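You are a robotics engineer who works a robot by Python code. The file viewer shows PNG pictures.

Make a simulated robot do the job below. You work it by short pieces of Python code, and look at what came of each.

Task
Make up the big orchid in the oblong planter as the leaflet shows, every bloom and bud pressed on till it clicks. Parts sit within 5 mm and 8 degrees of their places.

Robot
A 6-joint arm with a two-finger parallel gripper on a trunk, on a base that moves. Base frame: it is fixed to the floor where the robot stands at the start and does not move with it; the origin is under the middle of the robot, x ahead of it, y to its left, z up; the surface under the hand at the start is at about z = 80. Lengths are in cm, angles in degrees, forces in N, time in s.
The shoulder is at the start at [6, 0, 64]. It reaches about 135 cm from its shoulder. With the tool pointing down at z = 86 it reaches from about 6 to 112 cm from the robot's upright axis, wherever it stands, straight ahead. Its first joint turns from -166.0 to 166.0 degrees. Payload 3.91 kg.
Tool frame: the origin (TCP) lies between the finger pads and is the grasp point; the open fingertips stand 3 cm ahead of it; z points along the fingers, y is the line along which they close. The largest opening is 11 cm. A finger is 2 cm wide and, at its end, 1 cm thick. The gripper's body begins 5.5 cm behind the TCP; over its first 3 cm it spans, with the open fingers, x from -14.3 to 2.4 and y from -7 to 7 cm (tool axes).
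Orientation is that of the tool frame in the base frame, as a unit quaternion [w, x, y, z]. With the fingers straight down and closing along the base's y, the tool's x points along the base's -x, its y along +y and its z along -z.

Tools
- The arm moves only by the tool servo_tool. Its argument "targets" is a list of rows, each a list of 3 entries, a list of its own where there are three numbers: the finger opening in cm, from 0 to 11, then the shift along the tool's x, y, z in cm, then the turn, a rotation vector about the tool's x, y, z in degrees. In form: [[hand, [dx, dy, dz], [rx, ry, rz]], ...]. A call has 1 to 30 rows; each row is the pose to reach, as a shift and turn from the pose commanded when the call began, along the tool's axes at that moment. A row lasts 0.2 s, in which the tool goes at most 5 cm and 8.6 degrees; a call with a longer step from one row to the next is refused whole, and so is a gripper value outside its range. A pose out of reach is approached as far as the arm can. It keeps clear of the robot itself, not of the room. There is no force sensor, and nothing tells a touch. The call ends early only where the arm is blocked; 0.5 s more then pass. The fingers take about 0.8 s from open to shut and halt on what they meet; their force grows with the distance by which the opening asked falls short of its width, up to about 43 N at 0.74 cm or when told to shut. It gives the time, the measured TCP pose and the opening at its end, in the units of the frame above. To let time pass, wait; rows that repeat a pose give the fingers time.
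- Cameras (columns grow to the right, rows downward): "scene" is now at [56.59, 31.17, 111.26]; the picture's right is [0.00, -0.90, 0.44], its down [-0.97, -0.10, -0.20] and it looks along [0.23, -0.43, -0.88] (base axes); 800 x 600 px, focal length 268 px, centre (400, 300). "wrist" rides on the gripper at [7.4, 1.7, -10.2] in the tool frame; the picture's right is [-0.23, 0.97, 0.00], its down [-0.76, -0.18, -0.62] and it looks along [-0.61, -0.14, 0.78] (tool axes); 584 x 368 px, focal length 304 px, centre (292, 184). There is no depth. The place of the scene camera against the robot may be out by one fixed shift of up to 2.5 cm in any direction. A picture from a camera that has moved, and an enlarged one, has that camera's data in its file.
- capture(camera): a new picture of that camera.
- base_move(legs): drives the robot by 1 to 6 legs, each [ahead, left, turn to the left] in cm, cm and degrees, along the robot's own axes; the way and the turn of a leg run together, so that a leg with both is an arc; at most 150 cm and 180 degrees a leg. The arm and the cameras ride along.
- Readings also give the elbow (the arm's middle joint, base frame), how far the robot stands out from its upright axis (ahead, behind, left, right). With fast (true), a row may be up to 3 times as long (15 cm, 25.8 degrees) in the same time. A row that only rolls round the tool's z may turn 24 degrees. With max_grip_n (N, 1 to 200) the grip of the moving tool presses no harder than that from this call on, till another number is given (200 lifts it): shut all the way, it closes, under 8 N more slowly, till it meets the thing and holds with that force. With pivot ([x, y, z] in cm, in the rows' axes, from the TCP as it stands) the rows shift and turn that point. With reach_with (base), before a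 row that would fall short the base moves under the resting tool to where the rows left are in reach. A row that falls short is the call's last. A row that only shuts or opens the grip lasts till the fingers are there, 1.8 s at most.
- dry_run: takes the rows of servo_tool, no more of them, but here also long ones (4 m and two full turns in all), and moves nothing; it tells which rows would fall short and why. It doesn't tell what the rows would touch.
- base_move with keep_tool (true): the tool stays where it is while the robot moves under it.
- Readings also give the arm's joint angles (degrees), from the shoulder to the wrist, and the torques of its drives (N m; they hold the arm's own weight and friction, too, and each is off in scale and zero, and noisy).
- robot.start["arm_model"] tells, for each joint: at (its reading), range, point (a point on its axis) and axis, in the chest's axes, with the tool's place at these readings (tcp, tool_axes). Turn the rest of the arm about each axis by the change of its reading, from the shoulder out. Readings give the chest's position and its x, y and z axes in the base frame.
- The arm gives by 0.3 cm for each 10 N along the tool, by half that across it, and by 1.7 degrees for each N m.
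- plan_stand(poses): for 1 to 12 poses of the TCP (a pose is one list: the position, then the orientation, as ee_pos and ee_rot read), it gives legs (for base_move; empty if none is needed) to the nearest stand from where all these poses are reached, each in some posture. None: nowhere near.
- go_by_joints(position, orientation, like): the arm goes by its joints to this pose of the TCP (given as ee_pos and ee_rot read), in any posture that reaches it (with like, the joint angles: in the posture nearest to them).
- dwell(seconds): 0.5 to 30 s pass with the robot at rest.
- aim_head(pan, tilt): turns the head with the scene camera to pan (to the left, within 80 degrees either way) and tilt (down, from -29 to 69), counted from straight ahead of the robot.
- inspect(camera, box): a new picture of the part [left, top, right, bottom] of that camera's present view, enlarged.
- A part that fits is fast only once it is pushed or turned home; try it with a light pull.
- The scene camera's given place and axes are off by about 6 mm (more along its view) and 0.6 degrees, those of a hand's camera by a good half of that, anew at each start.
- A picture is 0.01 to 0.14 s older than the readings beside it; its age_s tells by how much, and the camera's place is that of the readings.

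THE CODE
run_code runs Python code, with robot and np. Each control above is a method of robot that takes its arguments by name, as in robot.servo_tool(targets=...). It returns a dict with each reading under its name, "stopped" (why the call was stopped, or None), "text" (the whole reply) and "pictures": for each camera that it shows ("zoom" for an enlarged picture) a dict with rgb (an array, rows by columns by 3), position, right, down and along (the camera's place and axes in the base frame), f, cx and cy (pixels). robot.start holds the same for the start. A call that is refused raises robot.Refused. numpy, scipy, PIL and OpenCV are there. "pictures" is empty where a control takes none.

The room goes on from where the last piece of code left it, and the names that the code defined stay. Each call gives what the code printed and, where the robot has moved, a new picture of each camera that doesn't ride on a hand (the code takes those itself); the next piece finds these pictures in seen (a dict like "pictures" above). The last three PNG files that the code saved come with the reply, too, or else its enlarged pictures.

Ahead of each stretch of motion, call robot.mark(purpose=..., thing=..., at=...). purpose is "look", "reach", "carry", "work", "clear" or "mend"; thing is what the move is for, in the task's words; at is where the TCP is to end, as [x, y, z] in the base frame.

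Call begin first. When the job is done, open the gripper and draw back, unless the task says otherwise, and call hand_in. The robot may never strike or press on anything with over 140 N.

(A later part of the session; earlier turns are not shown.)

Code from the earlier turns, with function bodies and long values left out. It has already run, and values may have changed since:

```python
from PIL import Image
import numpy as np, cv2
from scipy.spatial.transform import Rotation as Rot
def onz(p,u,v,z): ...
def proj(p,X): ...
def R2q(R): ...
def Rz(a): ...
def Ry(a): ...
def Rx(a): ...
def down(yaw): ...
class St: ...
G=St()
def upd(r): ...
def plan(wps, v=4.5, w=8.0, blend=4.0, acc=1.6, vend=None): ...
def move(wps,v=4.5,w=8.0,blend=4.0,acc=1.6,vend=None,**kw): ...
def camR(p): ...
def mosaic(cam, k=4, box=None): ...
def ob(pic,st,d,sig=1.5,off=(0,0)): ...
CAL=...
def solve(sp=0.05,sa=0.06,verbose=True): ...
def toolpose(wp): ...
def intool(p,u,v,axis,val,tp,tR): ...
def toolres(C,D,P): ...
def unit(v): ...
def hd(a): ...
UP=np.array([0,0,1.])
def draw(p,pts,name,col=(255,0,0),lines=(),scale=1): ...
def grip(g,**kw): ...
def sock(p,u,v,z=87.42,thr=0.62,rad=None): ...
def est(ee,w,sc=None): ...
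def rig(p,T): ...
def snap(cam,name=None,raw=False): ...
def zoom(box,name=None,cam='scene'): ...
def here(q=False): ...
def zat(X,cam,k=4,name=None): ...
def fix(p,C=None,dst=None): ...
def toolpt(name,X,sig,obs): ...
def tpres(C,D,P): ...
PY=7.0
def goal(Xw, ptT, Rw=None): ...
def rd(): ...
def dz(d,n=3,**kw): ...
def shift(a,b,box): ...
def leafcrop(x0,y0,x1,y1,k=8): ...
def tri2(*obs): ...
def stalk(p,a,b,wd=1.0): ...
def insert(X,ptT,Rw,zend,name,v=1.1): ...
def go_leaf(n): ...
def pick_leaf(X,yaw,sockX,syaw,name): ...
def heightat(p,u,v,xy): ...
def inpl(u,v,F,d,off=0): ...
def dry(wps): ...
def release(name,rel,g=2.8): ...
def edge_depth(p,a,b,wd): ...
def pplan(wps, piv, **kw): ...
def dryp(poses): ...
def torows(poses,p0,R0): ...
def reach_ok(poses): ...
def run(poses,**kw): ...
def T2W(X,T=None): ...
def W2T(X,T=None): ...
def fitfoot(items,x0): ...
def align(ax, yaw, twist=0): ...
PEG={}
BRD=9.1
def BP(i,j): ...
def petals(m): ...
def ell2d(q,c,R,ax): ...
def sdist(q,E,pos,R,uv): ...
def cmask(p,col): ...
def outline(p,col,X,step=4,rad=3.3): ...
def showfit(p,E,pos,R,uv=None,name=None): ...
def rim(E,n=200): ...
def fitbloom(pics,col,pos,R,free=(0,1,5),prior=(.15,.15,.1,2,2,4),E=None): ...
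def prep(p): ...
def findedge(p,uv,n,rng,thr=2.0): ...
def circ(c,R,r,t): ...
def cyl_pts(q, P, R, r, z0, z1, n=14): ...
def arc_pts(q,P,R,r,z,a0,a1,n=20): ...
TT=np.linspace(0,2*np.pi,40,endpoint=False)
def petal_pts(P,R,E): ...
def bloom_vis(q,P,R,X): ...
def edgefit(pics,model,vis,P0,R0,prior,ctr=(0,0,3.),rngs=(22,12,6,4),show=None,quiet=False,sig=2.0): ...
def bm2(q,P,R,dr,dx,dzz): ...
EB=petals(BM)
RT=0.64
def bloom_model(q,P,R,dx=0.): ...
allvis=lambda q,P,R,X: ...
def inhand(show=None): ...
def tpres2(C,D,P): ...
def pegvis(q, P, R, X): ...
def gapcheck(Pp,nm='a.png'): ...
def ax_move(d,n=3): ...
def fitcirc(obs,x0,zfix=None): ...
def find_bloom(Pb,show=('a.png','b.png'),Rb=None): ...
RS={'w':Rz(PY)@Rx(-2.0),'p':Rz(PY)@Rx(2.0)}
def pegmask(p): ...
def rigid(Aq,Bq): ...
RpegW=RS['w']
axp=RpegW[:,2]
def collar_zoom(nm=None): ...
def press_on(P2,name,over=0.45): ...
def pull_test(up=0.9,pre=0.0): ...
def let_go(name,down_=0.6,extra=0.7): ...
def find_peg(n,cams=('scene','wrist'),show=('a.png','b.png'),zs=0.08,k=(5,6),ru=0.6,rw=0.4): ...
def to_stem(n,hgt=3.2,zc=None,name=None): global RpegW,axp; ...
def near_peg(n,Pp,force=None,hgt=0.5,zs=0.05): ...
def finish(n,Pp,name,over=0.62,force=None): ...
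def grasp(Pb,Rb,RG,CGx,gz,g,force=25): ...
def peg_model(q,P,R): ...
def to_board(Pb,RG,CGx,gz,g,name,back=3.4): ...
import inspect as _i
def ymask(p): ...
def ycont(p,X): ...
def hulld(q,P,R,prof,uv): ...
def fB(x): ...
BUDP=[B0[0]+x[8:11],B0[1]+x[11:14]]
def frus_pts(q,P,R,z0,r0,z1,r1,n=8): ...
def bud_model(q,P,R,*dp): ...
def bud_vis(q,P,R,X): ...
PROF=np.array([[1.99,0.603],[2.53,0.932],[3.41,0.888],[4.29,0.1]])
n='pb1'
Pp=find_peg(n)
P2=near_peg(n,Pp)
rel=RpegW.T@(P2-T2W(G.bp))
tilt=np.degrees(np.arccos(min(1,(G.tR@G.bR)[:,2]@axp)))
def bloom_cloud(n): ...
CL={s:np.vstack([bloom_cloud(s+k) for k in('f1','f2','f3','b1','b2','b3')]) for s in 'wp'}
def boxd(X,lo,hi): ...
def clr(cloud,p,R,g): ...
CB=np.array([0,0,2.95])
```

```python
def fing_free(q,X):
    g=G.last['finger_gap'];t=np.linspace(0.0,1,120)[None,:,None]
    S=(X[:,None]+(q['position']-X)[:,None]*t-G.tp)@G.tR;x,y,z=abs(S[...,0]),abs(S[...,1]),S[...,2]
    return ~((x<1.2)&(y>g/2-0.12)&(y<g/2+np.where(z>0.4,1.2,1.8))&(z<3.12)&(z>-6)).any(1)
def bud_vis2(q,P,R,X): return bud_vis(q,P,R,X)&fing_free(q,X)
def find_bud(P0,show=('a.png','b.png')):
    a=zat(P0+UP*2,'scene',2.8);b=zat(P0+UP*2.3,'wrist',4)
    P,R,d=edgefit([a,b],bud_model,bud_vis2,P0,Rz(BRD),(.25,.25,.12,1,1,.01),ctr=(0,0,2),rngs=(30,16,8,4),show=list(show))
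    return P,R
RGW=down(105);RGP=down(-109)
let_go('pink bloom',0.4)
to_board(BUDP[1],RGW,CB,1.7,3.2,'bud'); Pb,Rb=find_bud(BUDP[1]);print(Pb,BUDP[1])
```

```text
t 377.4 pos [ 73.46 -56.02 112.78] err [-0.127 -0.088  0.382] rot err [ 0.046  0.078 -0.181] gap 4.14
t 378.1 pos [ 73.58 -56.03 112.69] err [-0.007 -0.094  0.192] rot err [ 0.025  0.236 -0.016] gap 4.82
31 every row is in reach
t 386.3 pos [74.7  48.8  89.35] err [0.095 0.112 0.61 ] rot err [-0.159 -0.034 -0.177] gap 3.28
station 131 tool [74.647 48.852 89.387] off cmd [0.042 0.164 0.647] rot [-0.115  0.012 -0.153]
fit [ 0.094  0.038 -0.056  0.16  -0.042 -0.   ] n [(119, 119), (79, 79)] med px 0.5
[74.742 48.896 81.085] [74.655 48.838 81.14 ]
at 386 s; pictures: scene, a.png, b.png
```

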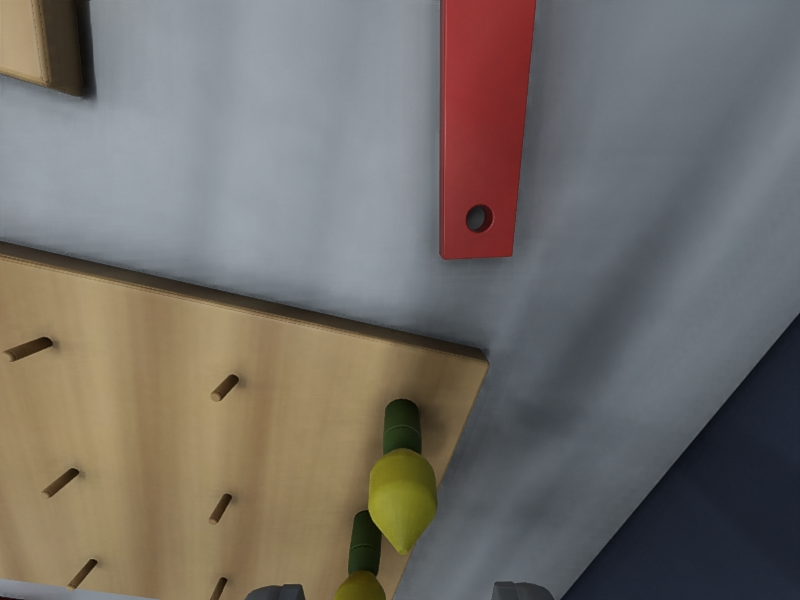

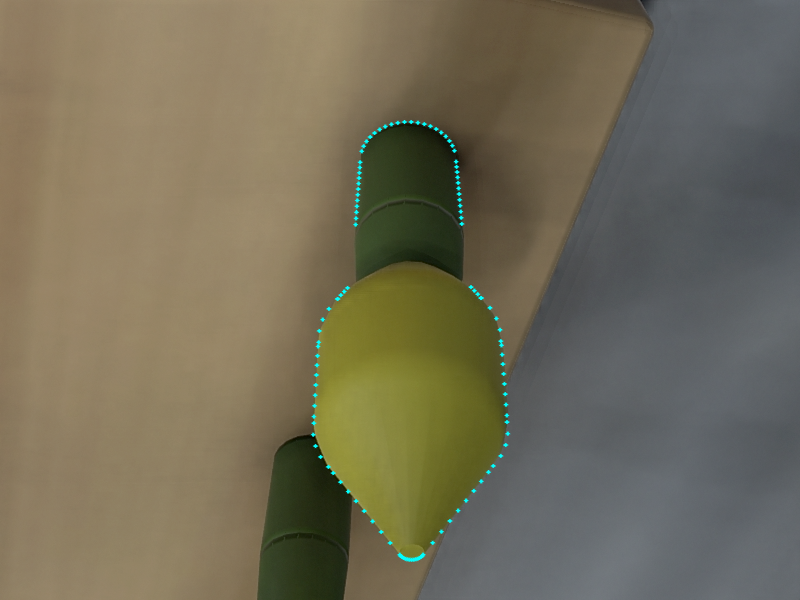

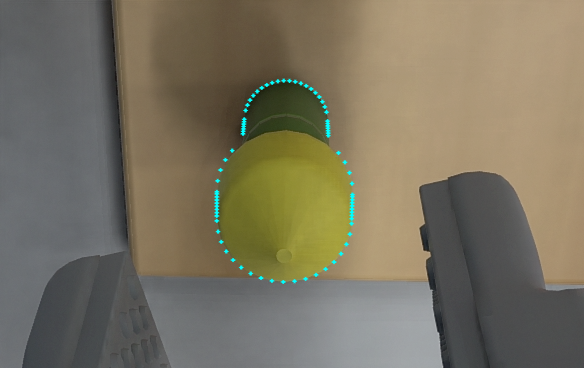

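```python
inhand_bloom,pegvis_bloom=inhand,pegvis
def inhand(show=None):
    P,R=T2W(G.bp),G.tR@G.bR
    a=zat(P+UP*0.8,'scene',4);b=zat(P+UP*2.3,'wrist',4)
    P,R,d=edgefit([a,b],bud_model,bud_vis2,P,R,(.2,.2,.2,4,4,.01),show=show)
    G.bp,G.bR=W2T(P),G.tR.T@R;print('tube in tool',G.bp,'world tilt/yaw',Rot.from_matrix(Rz(-PY)@R).as_rotvec(degrees=True))
def pegvis(q,P,R,X):
    uv=proj(q,X);Pt,Rt=T2W(G.bp),G.tR@G.bR
    v=hulld(q,Pt,Rt,[(0,RT+.02),(2,RT+.02)],uv)>4
    if q['cam']=='wrist': v&=(hulld(q,Pt,Rt,PROF,uv)>4)&fing_free(q,X)
    return v
grasp(Pb,Rb,RGW,CB,1.7,2.9,force=30); inhand(show=['a.png','b.png'])
```

```text
t 387.5 pos [74.94 48.89 85.85] err [0.223 0.116 0.697] rot err [ 0.072  0.301 -0.425] gap 2.89
before closing [-0.068  0.081  1.801]
t 388.7 pos [74.75 48.73 85.82] err [ 0.106 -0.049  0.667] rot err [0.202 0.08  0.084] gap 1.7
grip centre in tool [ 0.012 -0.06   1.837] gap 1.7
fit [-0.027 -0.113  0.059  1.266 -1.461  0.   ] n [(44, 81), (39, 40)] med px 0.5
tube in tool [ 0.086 -0.094  4.726] world tilt/yaw [ 1.293 -1.438  2.1  ]
at 389 s; pictures: scene, a.png, b.png
```

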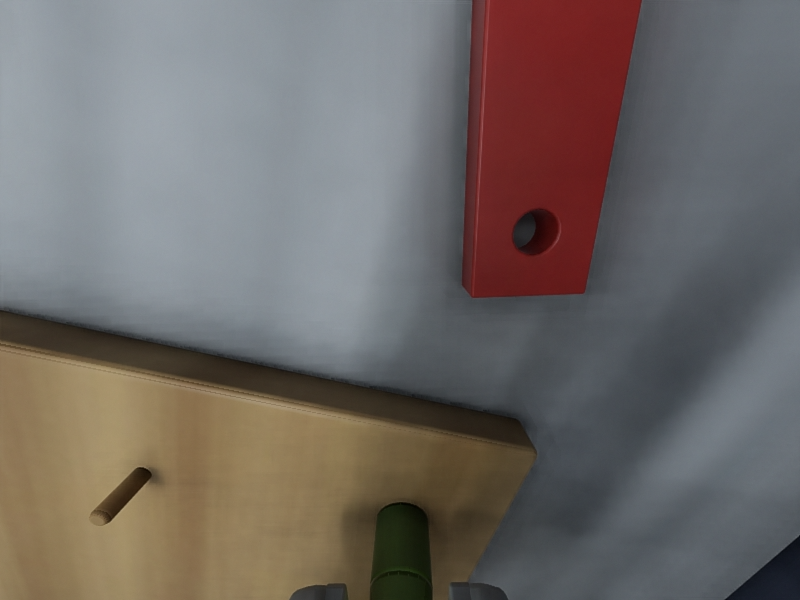

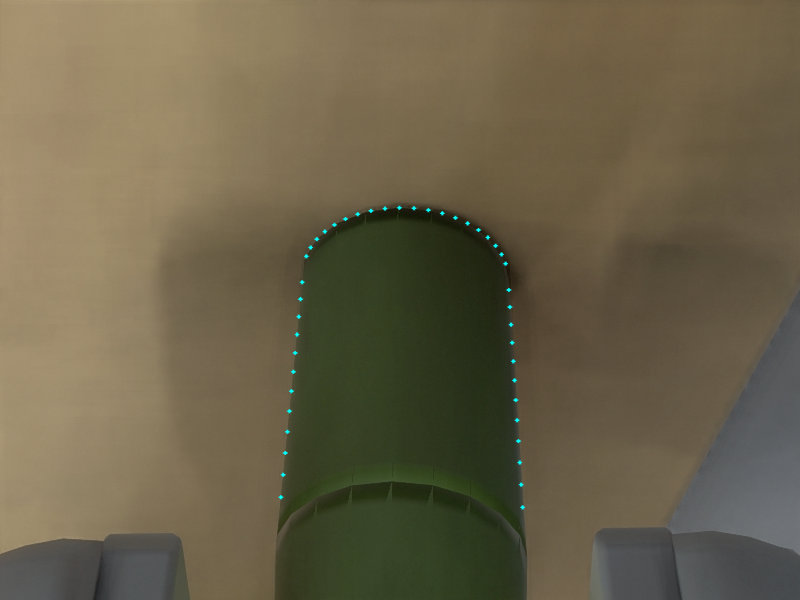

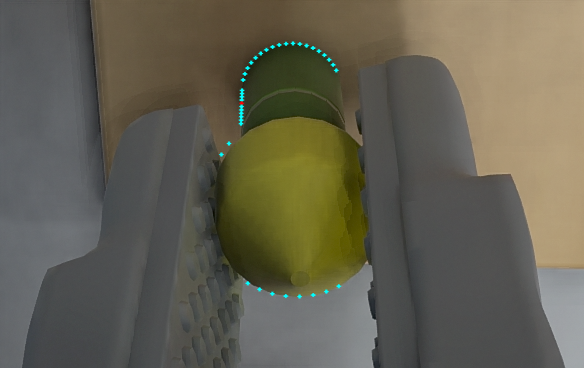

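```python
n='wbud'
to_stem(n,hgt=3.0,zc=111.5,name='bud'); inhand(show=[None,'c.png']); Pp=find_peg(n)
```

```text
23 every row is in reach
t 394.4 pos [ 67.19 -23.5  108.67] err [0.139 0.037 0.395] rot err [ 0.256 -0.217 -0.234] gap 1.7
station 134 tool [ 67.141 -23.501 108.689] off cmd [0.09  0.037 0.414] rot [ 0.259 -0.118 -0.239]
fit [ 0.005 -0.01   0.007  0.203  0.109 -0.   ] n [(44, 81), (39, 40)] med px 0.5
tube in tool [ 0.085 -0.093  4.719] world tilt/yaw [-1.355 -0.036 -0.242]
coarse 11.48 [0.05 0.05 0.  ]
fit [-0.015  0.053  0.053 -1.302 -0.156  0.   ] n [(42, 45), (44, 45)] med px 0.5
peg [ 67.007 -23.758 100.909] moved [0.022 0.108 0.051] rel tube [-0.162  0.122 -3.064]
at 394 s; pictures: scene, c.png, a.png, b.png
```

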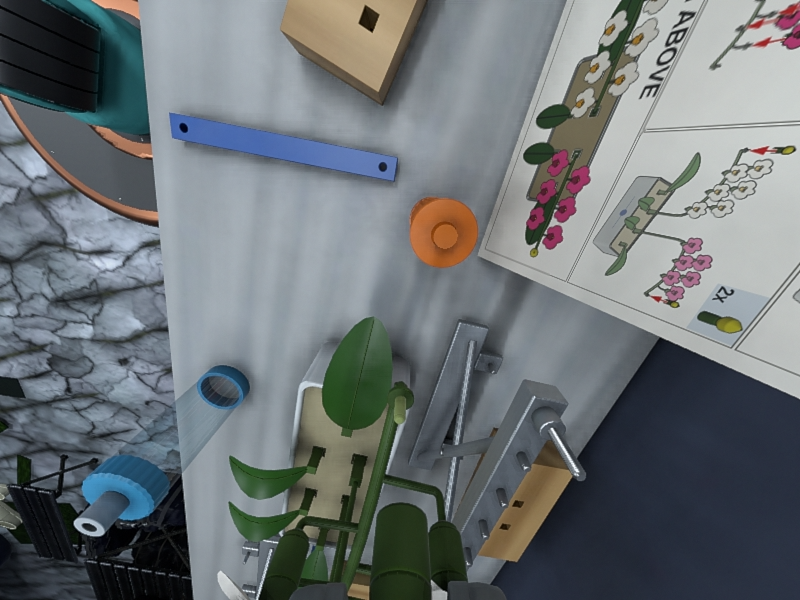

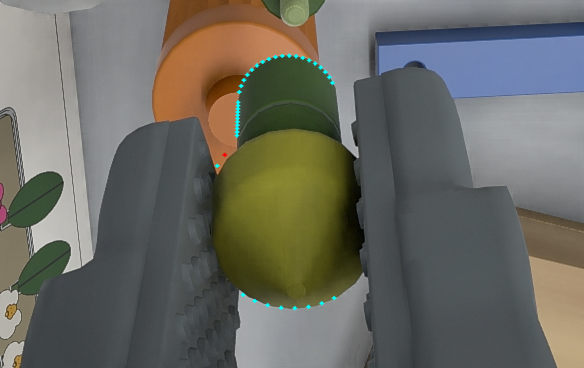

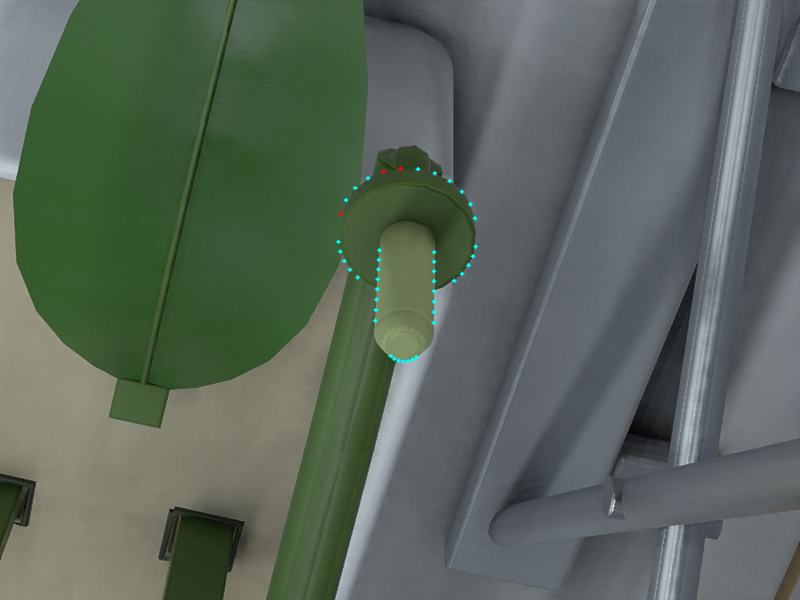

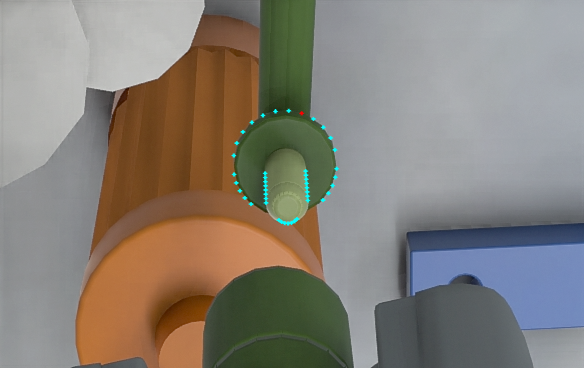

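```python
P2=near_peg(n,Pp)
rel=RpegW.T@(P2-T2W(G.bp));tilt=np.degrees(np.arccos(min(1,(G.tR@G.bR)[:,2]@axp)));print(rel,tilt)
S0=G.S;W0=G.W
if np.hypot(rel[0],rel[1])<0.25 and -0.85<rel[2]<-0.15 and tilt<2.5:
    press_on(P2,'bud',0.72);G.Sp=G.S;G.Wp=G.W;print('mouth pressed',T2W(G.bp));pull_test(1.15);print('mouth pulled',T2W(G.bp))
```

```text
t 395.5 pos [ 66.84 -23.35 105.99] err [-0.043  0.13   0.284] rot err [ 0.138 -0.22   0.009] gap 1.7
station 135 tool [ 66.832 -23.247 106.084] off cmd [-0.051  0.233  0.378] rot [ 0.185 -0.166  0.028]
fit [ 0.011 -0.003  0.002  0.135  0.253 -0.   ] n [(43, 81), (40, 41)] med px 0.5
tube in tool [ 0.08  -0.092  4.717] world tilt/yaw [-1.745  0.211  0.261]
coarse 5.93 [-0.025  0.125  0.1  ]
fit [ 0.028 -0.118 -0.094 -0.002 -0.127  0.   ] n [(38, 38)] med px 0.5
peg [ 67.01  -23.754 100.919] moved [0.003 0.005 0.01 ] rel tube [ 0.117 -0.206 -0.462]
[ 0.117 -0.206 -0.462] 0.21395592864235477
t 397.2 pos [ 67.05 -23.37 104.18] err [0.017 0.372 0.768] rot err [ 0.297 -0.189  0.007] gap 1.7
press: give 0.41  elbow torque change 6.0 rot [ 0.329 -0.227  0.036] lat [-0.017  0.374]
fit [-0.019  0.003 -0.004  0.882 -0.172 -0.   ] n [(44, 96), (38, 39)] med px 0.5
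tube in tool [ 0.029 -0.095  4.72 ] world tilt/yaw [-0.728 -0.038  0.27 ]
mouth pressed [ 67.04  -23.61   99.487]
t 398.2 pos [ 67.08 -23.62 104.93] err [0.052 0.086 0.369] rot err [ 0.361 -0.094  0.003] gap 1.7
pull: give -0.07  elbow torque change -0.7
mouth pulled [ 67.058 -23.895 100.152]
at 398 s; pictures: scene, b.png, a.png
```

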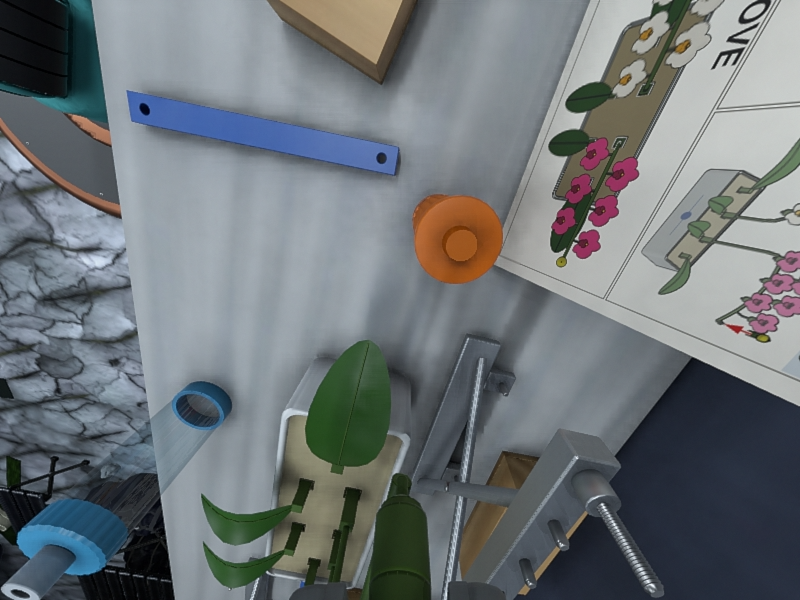

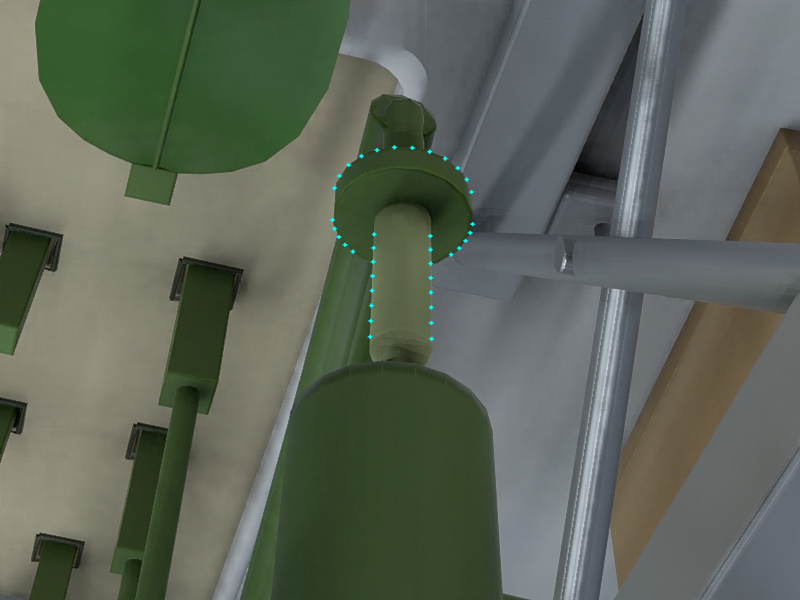

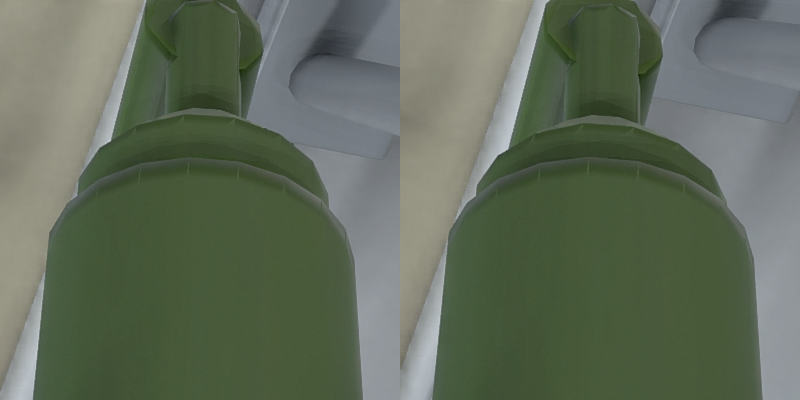

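```python
def track(pa,pb,X,h=9):
    qa,qb=fix(pa),fix(pb);ua,ub=proj(qa,X),proj(qb,X)
    ga=cv2.cvtColor(pa['rgb'],cv2.COLOR_RGB2GRAY);gb=cv2.cvtColor(pb['rgb'],cv2.COLOR_RGB2GRAY)
    r,s,e=cv2.calcOpticalFlowPyrLK(ga,gb,np.float32([ua-.5]),np.float32([ub-.5]),winSize=(2*h+1,2*h+1),maxLevel=0,flags=cv2.OPTFLOW_USE_INITIAL_FLOW)
    return (r[0]+.5-ub).round(2),(proj(qb,X+UP*0.3)-ub).round(2)
qn=fix(G.S)
for nm,(u,v,z) in dict(table=(381,158,80.6),rimL=(283,412,88),rimR=(409,437,88),far=(272,574,88),sockL=(305,482,88),foot=(349,520,90)).items():
    X=onz(qn,u,v,z);print(nm,X.round(1),'near->press',track(S0,G.Sp,X),'near->pull',track(S0,G.S,X)[0])
z1=zoom([270,440,450,575],'b.png','scene');z2=zat(T2W(G.bp),'wrist',6,'c.png')
Image.fromarray(np.hstack([np.clip(255*(cv2.resize(p['rgb'][330:600,250:450],None,fx=2,fy=2,interpolation=cv2.INTER_CUBIC)/255.)**.7,0,255).astype(np.uint8) for p in (S0,G.Sp,G.S)])).save('a.png')
```

```text
table [ 61.3 -15.3  80.6] near->press (array([ 0.46, -0.2 ]), array([-0.42, -0.43])) near->pull [-0.18 -0.05]
rimL [ 61.  -35.7  88. ] near->press (array([ 0.96, -0.3 ]), array([-1.75,  3.06])) near->pull [0.36 0.31]
rimR [ 71.4 -34.2  88. ] near->press (array([-2.4 , 12.33]), array([-0.03,  3.31])) near->pull [-2.12 11.62]
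far [ 64.9 -60.3  88. ] near->press (array([1.8 , 0.16]), array([-1.3 ,  3.61])) near->pull [0.67 0.32]
sockL [ 64.7 -43.2  88. ] near->press (array([ 1.07, -0.96]), array([-1.26,  3.48])) near->pull [ 0.38 -0.01]
foot [ 69.4 -43.2  90. ] near->press (array([ 0.46, -0.25]), array([-0.78,  4.17])) near->pull [-10.74  36.39]
at 398 s; pictures: b.png, c.png, a.png
```

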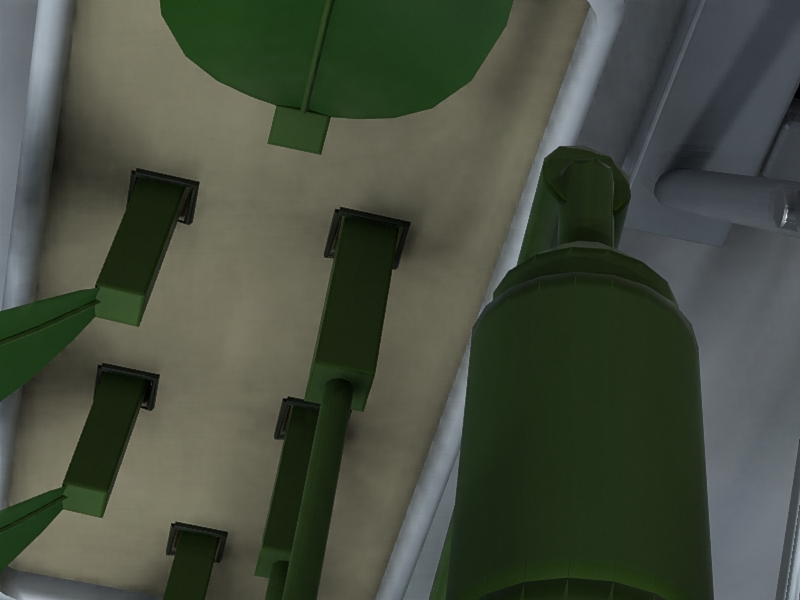

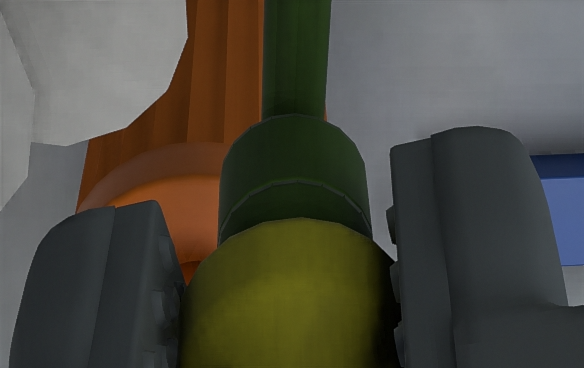

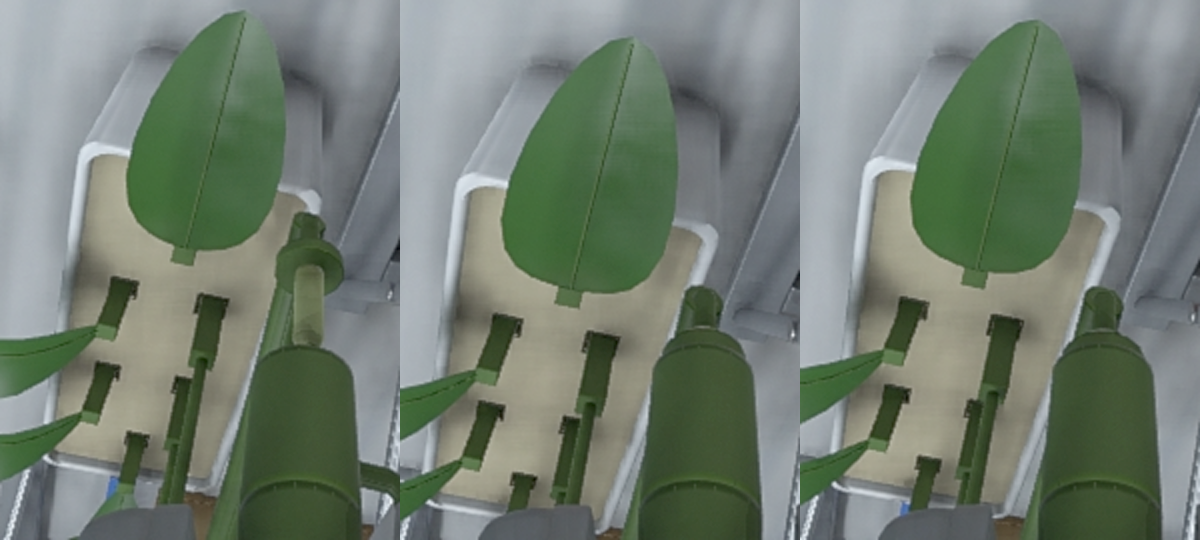

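```python
PEG['wbud']=P2.copy()
let_go('bud',0.6)
# to the second bud, rolling the hand on the way
Rw=Rz(BRD)@RGP;tgt=BUDP[0]+CB-Rw[:,2]*1.7;pre=tgt-Rw[:,2]*3.4-np.array([0.05,0.15,0.45])
pa=G.p.copy();zt=G.R[:,2].copy()
robot.mark(purpose='reach',thing='bud',at=list(tgt))
wp=[(pa-zt*3.6,None,None),(np.r_[pa[0]-0.5,pa[1]+3,112],down(100),None),(np.r_[64,-2,112.5],down(35),None),(np.r_[67,22,108],down(-40),3.2),(np.r_[pre[:2]+[-1.5,-4],99],down(-92),None),(pre-Rw[:,2]*4,Rw,None),(pre,None,None)]
ps=plan(wp,blend=2.5,w=8.4)
for p,R,g in ps[::2]: print(p.round(1),round(float(np.degrees(np.arctan2(-R[1,0],-R[0,0]))),0),(p-R[:,0]*11.8).round(0))
reach_ok(ps)
```

```text
t 398.9 pos [ 66.92 -23.58 104.5 ] err [-0.111  0.145  0.539] rot err [ 0.297 -0.189  0.007] gap 1.7
t 399.9 pos [ 67.05 -23.78 104.33] err [ 0.02  -0.058  0.269] rot err [ 0.36  -0.09   0.098] gap 2.6
[ 67.1 -23.6 105.4] 112.0 [ 63. -13. 105.]
[ 66.7 -21.5 110.8] 103.0 [ 64. -10. 111.]
[ 66.  -16.9 112.1] 87.0 [ 67.  -5. 112.]
[ 65.4 -12.1 112.2] 70.0 [ 69.  -1. 112.]
[ 64.7  -7.3 112.4] 53.0 [ 72.   2. 112.]
[ 64.1  -2.4 112.4] 37.0 [ 74.   5. 112.]
[ 64.6   2.9 111.6] 20.0 [ 76.   7. 112.]
[ 65.3   8.2 110.6] 3.0 [ 77.   9. 111.]
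[ 66.   13.6 109.6] -14.0 [ 77.  11. 110.]
[ 66.6  19.  108.6] -31.0 [ 77.  13. 109.]
[ 68.   24.3 106.7] -47.0 [ 76.  16. 107.]
[ 70.3  29.7 103.8] -64.0 [ 75.  19. 104.]
[ 72.6  35.  100.9] -81.0 [ 74.  23. 101.]
[74.7 40.2 96.5] -95.0 [74. 28. 97.]
[75.6 42.6 90.1] -100.0 [74. 31. 90.]
30 every row is in reach
at 400 s; pictures: scene
```

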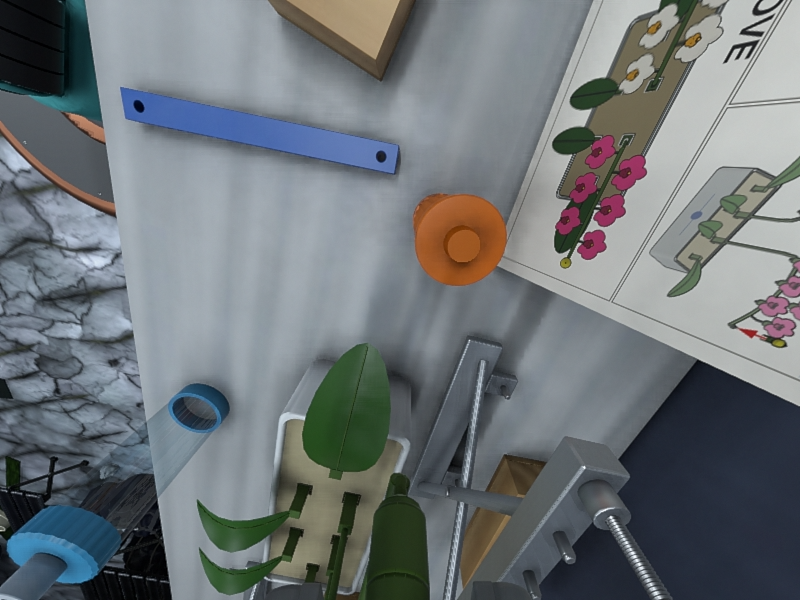

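```python
run(ps);here();Pb,Rb=find_bud(BUDP[0]);print(Pb,BUDP[0],G.last['joint angles'])
```

```text
t 407.2 pos [75.66 42.63 89.37] err [0.015 0.012 0.66 ] rot err [-0.06   0.249 -0.078] gap 3.16
station 138 tool [75.759 42.62  89.364] off cmd [0.115 0.003 0.654] rot [-0.095  0.155 -0.13 ]
fit [ 0.025  0.043  0.05  -0.137  0.051  0.   ] n [(113, 115), (79, 79)] med px 0.5
[75.712 42.809 81.16 ] [75.695 42.768 81.11 ] [-41.4, 31.1, 0.0, 65.7, 0.0, 83.0, 141.5]
at 407 s; pictures: scene, a.png, b.png
```

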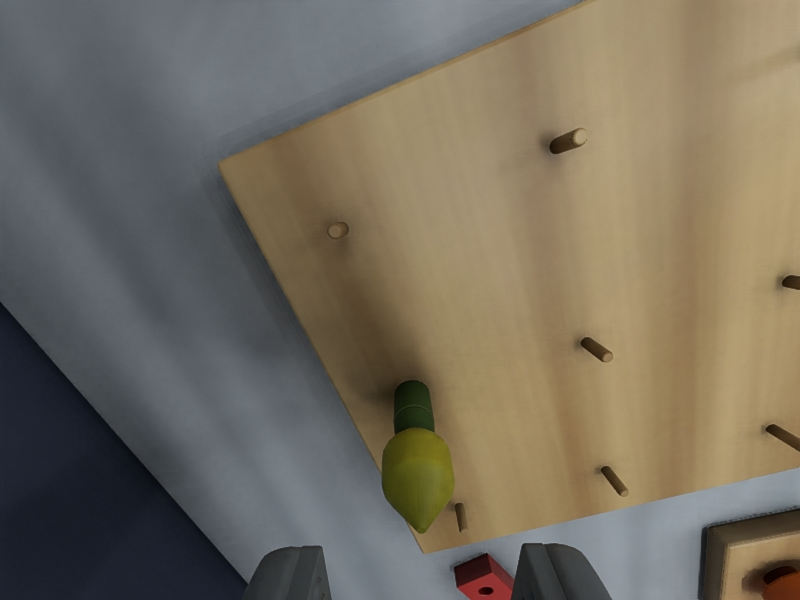

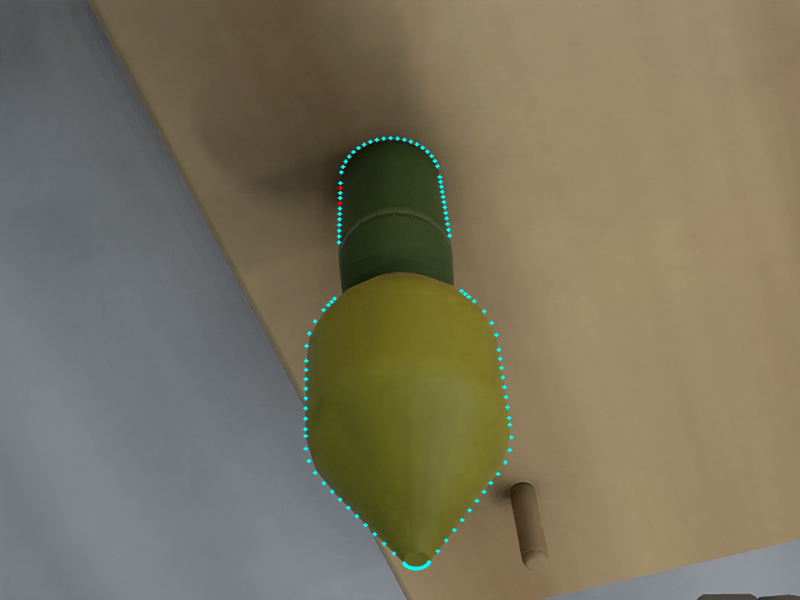

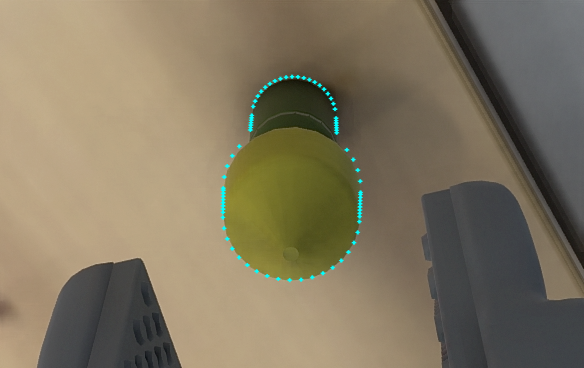

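```python
for nm,p in dict(S0=S0,Sp=G.Sp,now=G.S).items():
    e=p['ee'];c,R=p['raw'];print(nm,e[1].T@(c-e[0]),e[1].T@R[:,2],e[1].T@R[:,0],p['f'],p['cx'],p['cy'],p['rgb'].shape)
p=seen['scene'];e=G.T;print('seen',e[1].T@(p['position']-e[0]),e[1].T@p['along'],e[1].T@p['right'],p['f'],p['cx'],p['cy'])
print(CAL);print(W2T(Pb),W2T(Pb+UP*4.3),proj(fix(G.S),Pb),proj(fix(G.S),Pb+UP*4.3))
Image.fromarray(G.S['rgb']).save('a.png');Image.fromarray(G.W['rgb']).save('b.png')
```

```text
S0 [-6.679  0.024 -0.757] [ 0.342 -0.     0.94 ] [-0. -1. -0.] 268.1 400.0 300.0 (600, 800, 3)
Sp [-6.688  0.044 -0.776] [ 0.342 -0.     0.94 ] [-0. -1.  0.] 268.1 400.0 300.0 (600, 800, 3)
now [-6.727  0.041 -0.741] [ 0.342 -0.     0.94 ] [-0. -1. -0.] 268.1 400.0 300.0 (600, 800, 3)
seen [-6.727  0.041 -0.741] [ 0.342 -0.     0.94 ] [-0. -1. -0.] 268.1 400.0 300.0
{'st': array([-0.525, -0.338, -0.079]), 'sr': array([ 0.555, -0.265,  1.042]), 'stl': array([ 0.211, -0.308, -0.076]), 'wt': array([ 0.122, -0.058,  0.566]), 'wr': array([-0.151, -0.21 ,  0.375]), 'fs': array([-0.]), 'fw': array([-0.]), 'old': array([ 0.068, -0.196,  0.036]), 'hA': array([-0.036,  0.007, -0.022, -0.056, -0.02 , -0.054]), 'sw': array([ 0.152,  0.591, -1.019]), 'seamL': array([0.004, 0.005, 0.117]), 'seamR': array([-0.044, -0.002,  0.09 ]), 'stL': array([-0.   ,  0.019, -0.256]), 'stR': array([-0.015, -0.002, -0.278]), 'gap': array([0.02])}
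[ 0.195 -0.06   8.204] [ 0.186 -0.07   3.904] [411.963 394.477] [421.464 530.811]
at 407 s; pictures: a.png, b.png
```

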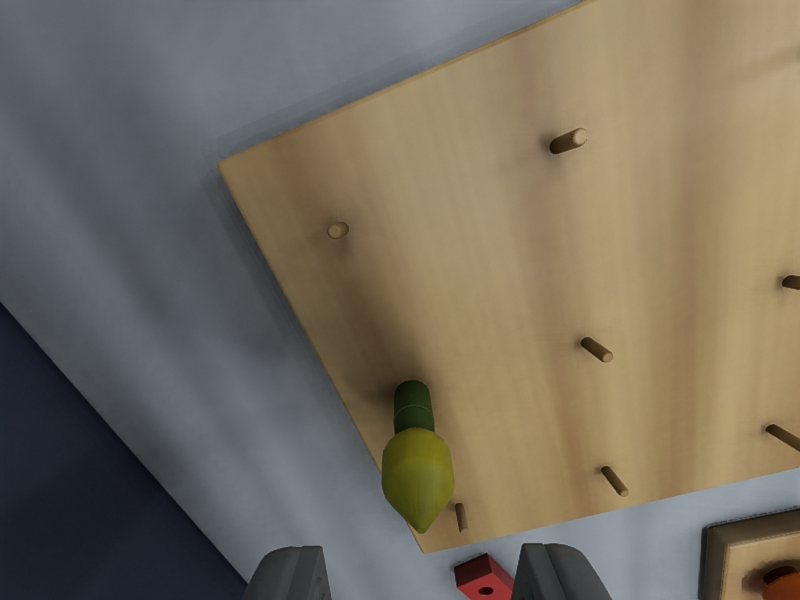

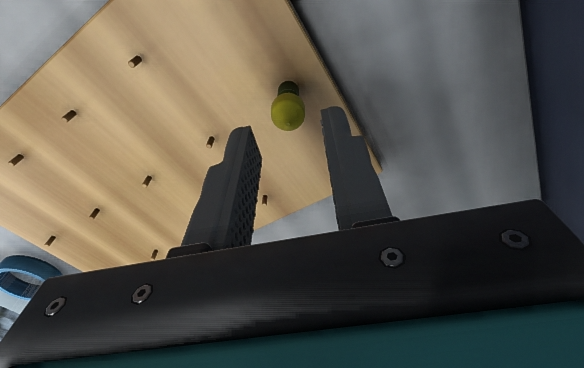

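```python
grasp(Pb,Rb,RGP,CB,1.7,2.9,force=30); inhand(show=['a.png','b.png'])
n='pbud';RpegW=RS['p'];axp=RpegW[:,2]
Rw=RpegW@G.bR.T;pre=PEG[n]+axp*3.0-Rw@G.bp-np.array([-0.1,0.05,0.3])
wp=[(G.p+UP*4,None,None),(np.r_[73,40,97],None,None),(np.r_[65,26,107],None,None),(np.r_[61,0,113],None,None),(np.r_[59.5,-30,115.5],None,None),(np.r_[61,-58,116.5],Rw,None),(np.r_[66,-71.5,116],None,None),(pre+[-0.6,-0.6,0.7],None,None),(pre,None,None)]
ps=plan(wp,blend=3)
cl=np.vstack([CL['w'],CL['p']])
print('min clr finger/head',np.min([clr(cl,p,R,1.8) for p,R,g in ps],0),'bud',min(boxd((cl-p)@R,[-.95,-.95,0],[.95,.95,4.8]) for p,R,g in ps),pre)
reach_ok(ps)
```

```text
t 408.2 pos [75.77 42.77 85.8 ] err [0.127 0.002 0.575] rot err [ 0.2   -0.196 -0.047] gap 2.87
before closing [ 0.021 -0.062  1.692]
t 409.0 pos [75.78 42.78 85.79] err [0.137 0.012 0.565] rot err [ 0.126 -0.108 -0.047] gap 1.71
grip centre in tool [ 0.006 -0.07   1.684] gap 1.71
fit [ 0.088 -0.008 -0.012 -0.712  0.756 -0.   ] n [(44, 87), (36, 38)] med px 0.5
tube in tool [-0.033 -0.021  4.645] world tilt/yaw [-0.726  0.743  2.1  ]
min clr finger/head [1.453 7.406] bud 1.4259021373732452 [ 72.833 -71.276 114.689]
33 every row is in reach
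at 409 s; pictures: scene, a.png, b.png
```

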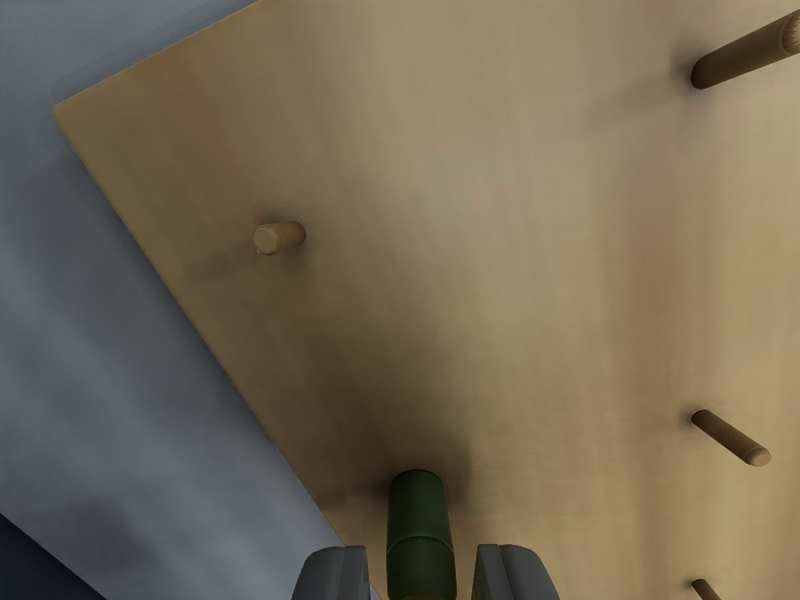

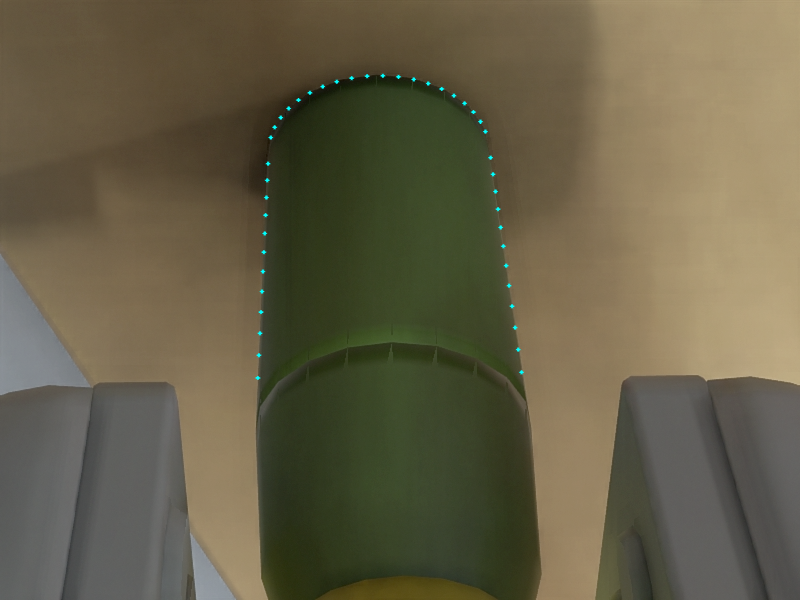

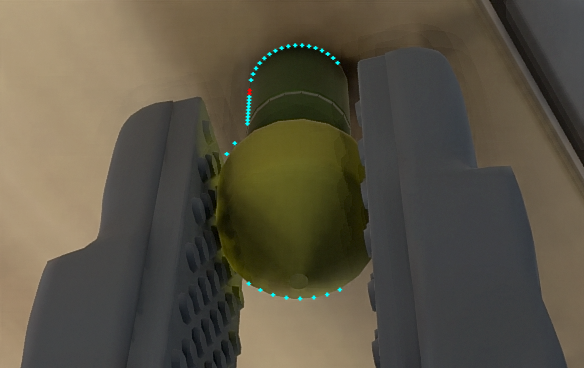

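```python
wp=[(G.p+UP*4,None,None),(np.r_[73,40,97],None,None),(np.r_[65,26,107],None,None),(np.r_[61,0,113],None,None),(np.r_[59.5,-30,115.5],None,None),(np.r_[60.5,-60,116.5],Rw,None),(np.r_[65,-72.5,116.3],None,None),(pre+[-1.2,-1.2,1.0],None,None),(pre,None,None)]
ps=plan(wp,blend=3)
Pl=np.array([p for p,R,g in ps]);lag=[0.5*(Pl[i]+Pl[min(i+3,len(Pl)-1)]) for i in range(len(Pl))]
c=min(min(clr(cl,p,Rw,1.8)[0],boxd((cl-p)@Rw,[-.95,-.95,0],[.95,.95,4.8])) for p in lag+list(Pl));print('clearance with corner cutting',c)
if c>1.2 and reach_ok(ps):
    robot.mark(purpose='carry',thing='bud',at=list(pre-UP*4))
    run(ps);here();inhand();Pp=find_peg(n)
```

```text
clearance with corner cutting 1.4259021373732452
34 every row is in reach
t 418.5 pos [ 72.87 -71.21 114.9 ] err [0.037 0.066 0.211] rot err [0.389 0.167 0.186] gap 1.71
station 141 tool [ 72.869 -71.18  114.99 ] off cmd [0.036 0.096 0.301] rot [0.248 0.168 0.137]
fit [-0.    -0.003  0.001  0.077 -0.024 -0.   ] n [(44, 86), (38, 38)] med px 0.5
tube in tool [-0.032 -0.02   4.644] world tilt/yaw [2.343 0.114 0.134]
coarse 12.61 [-0.025 -0.075  0.1  ]
fit [-0.004 -0.008  0.005  0.601 -0.326 -0.   ] n [(45, 45), (45, 45)] med px 0.6
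peg [ 72.73  -70.995 107.454] moved [-0.019 -0.086  0.104] rel tube [-0.159 -0.131 -2.895]
at 419 s; pictures: scene, a.png, b.png
```

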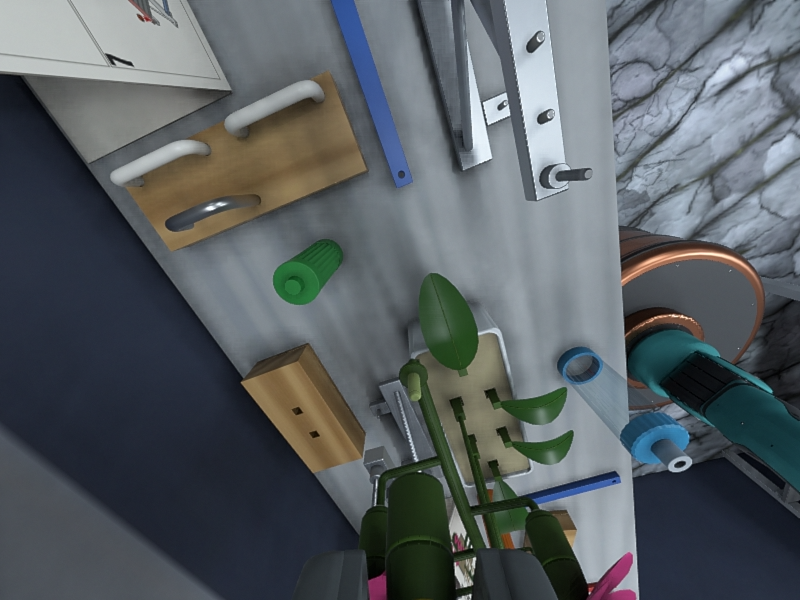

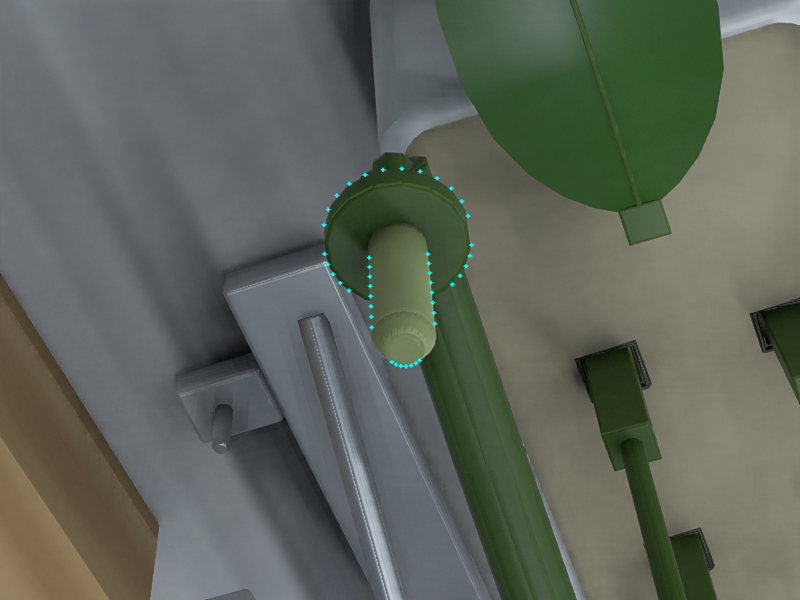

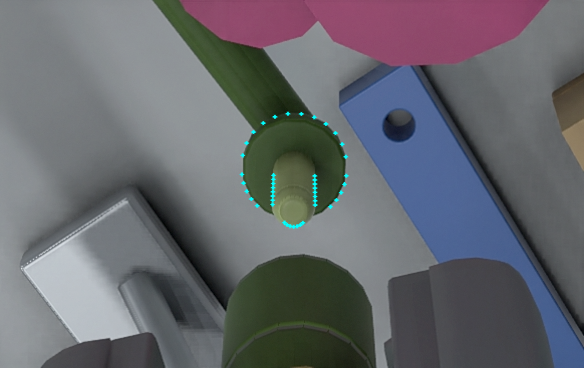

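```python
P2=near_peg(n,Pp)
rel=RpegW.T@(P2-T2W(G.bp));tilt=np.degrees(np.arccos(min(1,(G.tR@G.bR)[:,2]@axp)));print(rel,tilt)
S0=G.S;W0=G.W
if np.hypot(rel[0],rel[1])<0.27 and -0.85<rel[2]<-0.15 and tilt<2.5:
    press_on(P2,'bud',0.8);G.Sp=G.S;G.Wp=G.W;print('mouth pressed',T2W(G.bp));pull_test(1.25);print('mouth pulled',T2W(G.bp))
```

```text
t 419.4 pos [ 72.39 -71.18 112.62] err [-0.278  0.136  0.328] rot err [ 0.111 -0.01  -0.174] gap 1.71
station 142 tool [ 72.444 -71.167 112.667] off cmd [-0.224  0.149  0.375] rot [ 0.069  0.001 -0.198]
fit [ 0.005  0.007  0.004 -0.281  0.227 -0.   ] n [(43, 81), (38, 38)] med px 0.5
tube in tool [-0.041 -0.024  4.639] world tilt/yaw [ 1.522  0.078 -0.329]
coarse 5.95 [ 0.   0.1 -0.1]
fit [-0.001  0.004 -0.003  0.348 -0.159 -0.   ] n [(44, 45)] med px 0.5
peg [ 72.716 -70.891 107.351] moved [-0.014  0.103 -0.103] rel tube [ 0.245  0.038 -0.682]
[ 0.245  0.038 -0.682] 0.48379558187661736
t 421.2 pos [ 72.64 -71.33 110.64] err [-0.255 -0.171  0.947] rot err [-0.389 -0.116 -0.341] gap 1.71
press: give 0.62  elbow torque change 10.8 rot [-0.381 -0.156 -0.355] lat [-0.309 -0.155]
fit [-0.005 -0.006 -0.006 -0.07   0.115 -0.   ] n [(44, 82), (38, 38)] med px 0.5
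tube in tool [-0.054 -0.031  4.644] world tilt/yaw [ 0.987  0.09  -0.484]
mouth pressed [ 72.627 -71.177 106.046]
t 422.9 pos [ 72.68 -71.22 111.03] err [-0.221 -0.018  0.088] rot err [ 0.198  0.064 -0.243] gap 1.71
pull: give -0.26  elbow torque change -1.3
mouth pulled [ 72.771 -71.002 106.421]
at 423 s; pictures: scene, b.png, a.png
```

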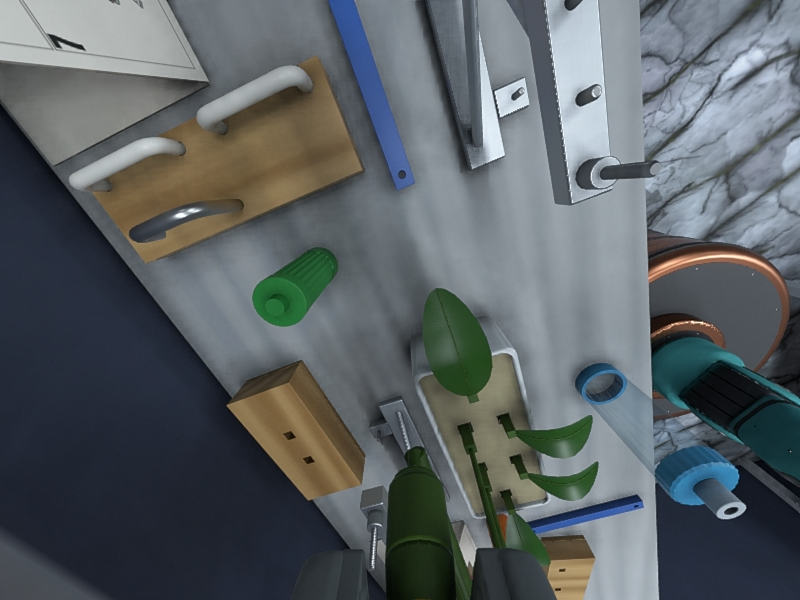

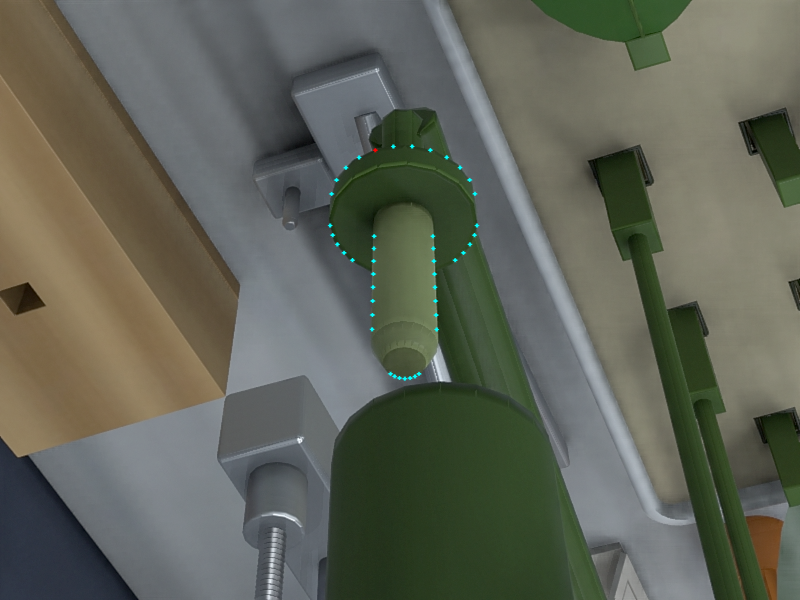

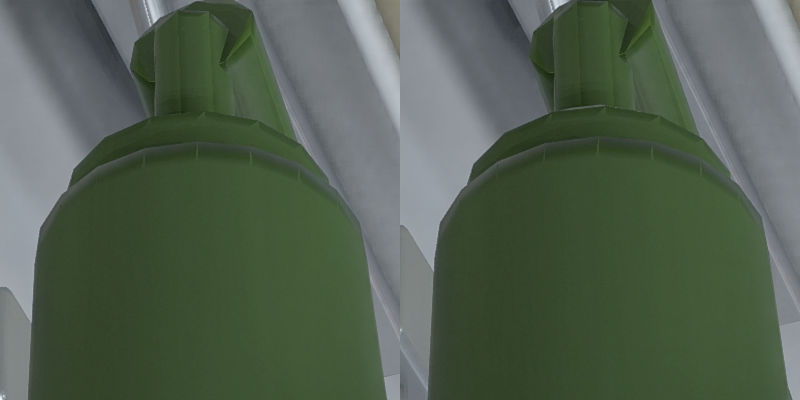

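```python
pull_test(0.35);print('mouth pulled',T2W(G.bp),G.e,G.last['joint torques']);z1=zoom([420,400,560,530],'b.png','scene')
```

```text
t 423.9 pos [ 72.97 -71.27 111.51] err [ 0.068 -0.056  0.218] rot err [ 0.128  0.151 -0.17 ] gap 1.71
pull: give -0.21  elbow torque change -1.0
mouth pulled [ 72.959 -71.051 106.817] [ 0.037 -0.015  0.166] [-1.06, -39.77, 1.27, -26.79, -0.02, -0.35, -0.14]
at 424 s; pictures: scene, a.png, b.png
```

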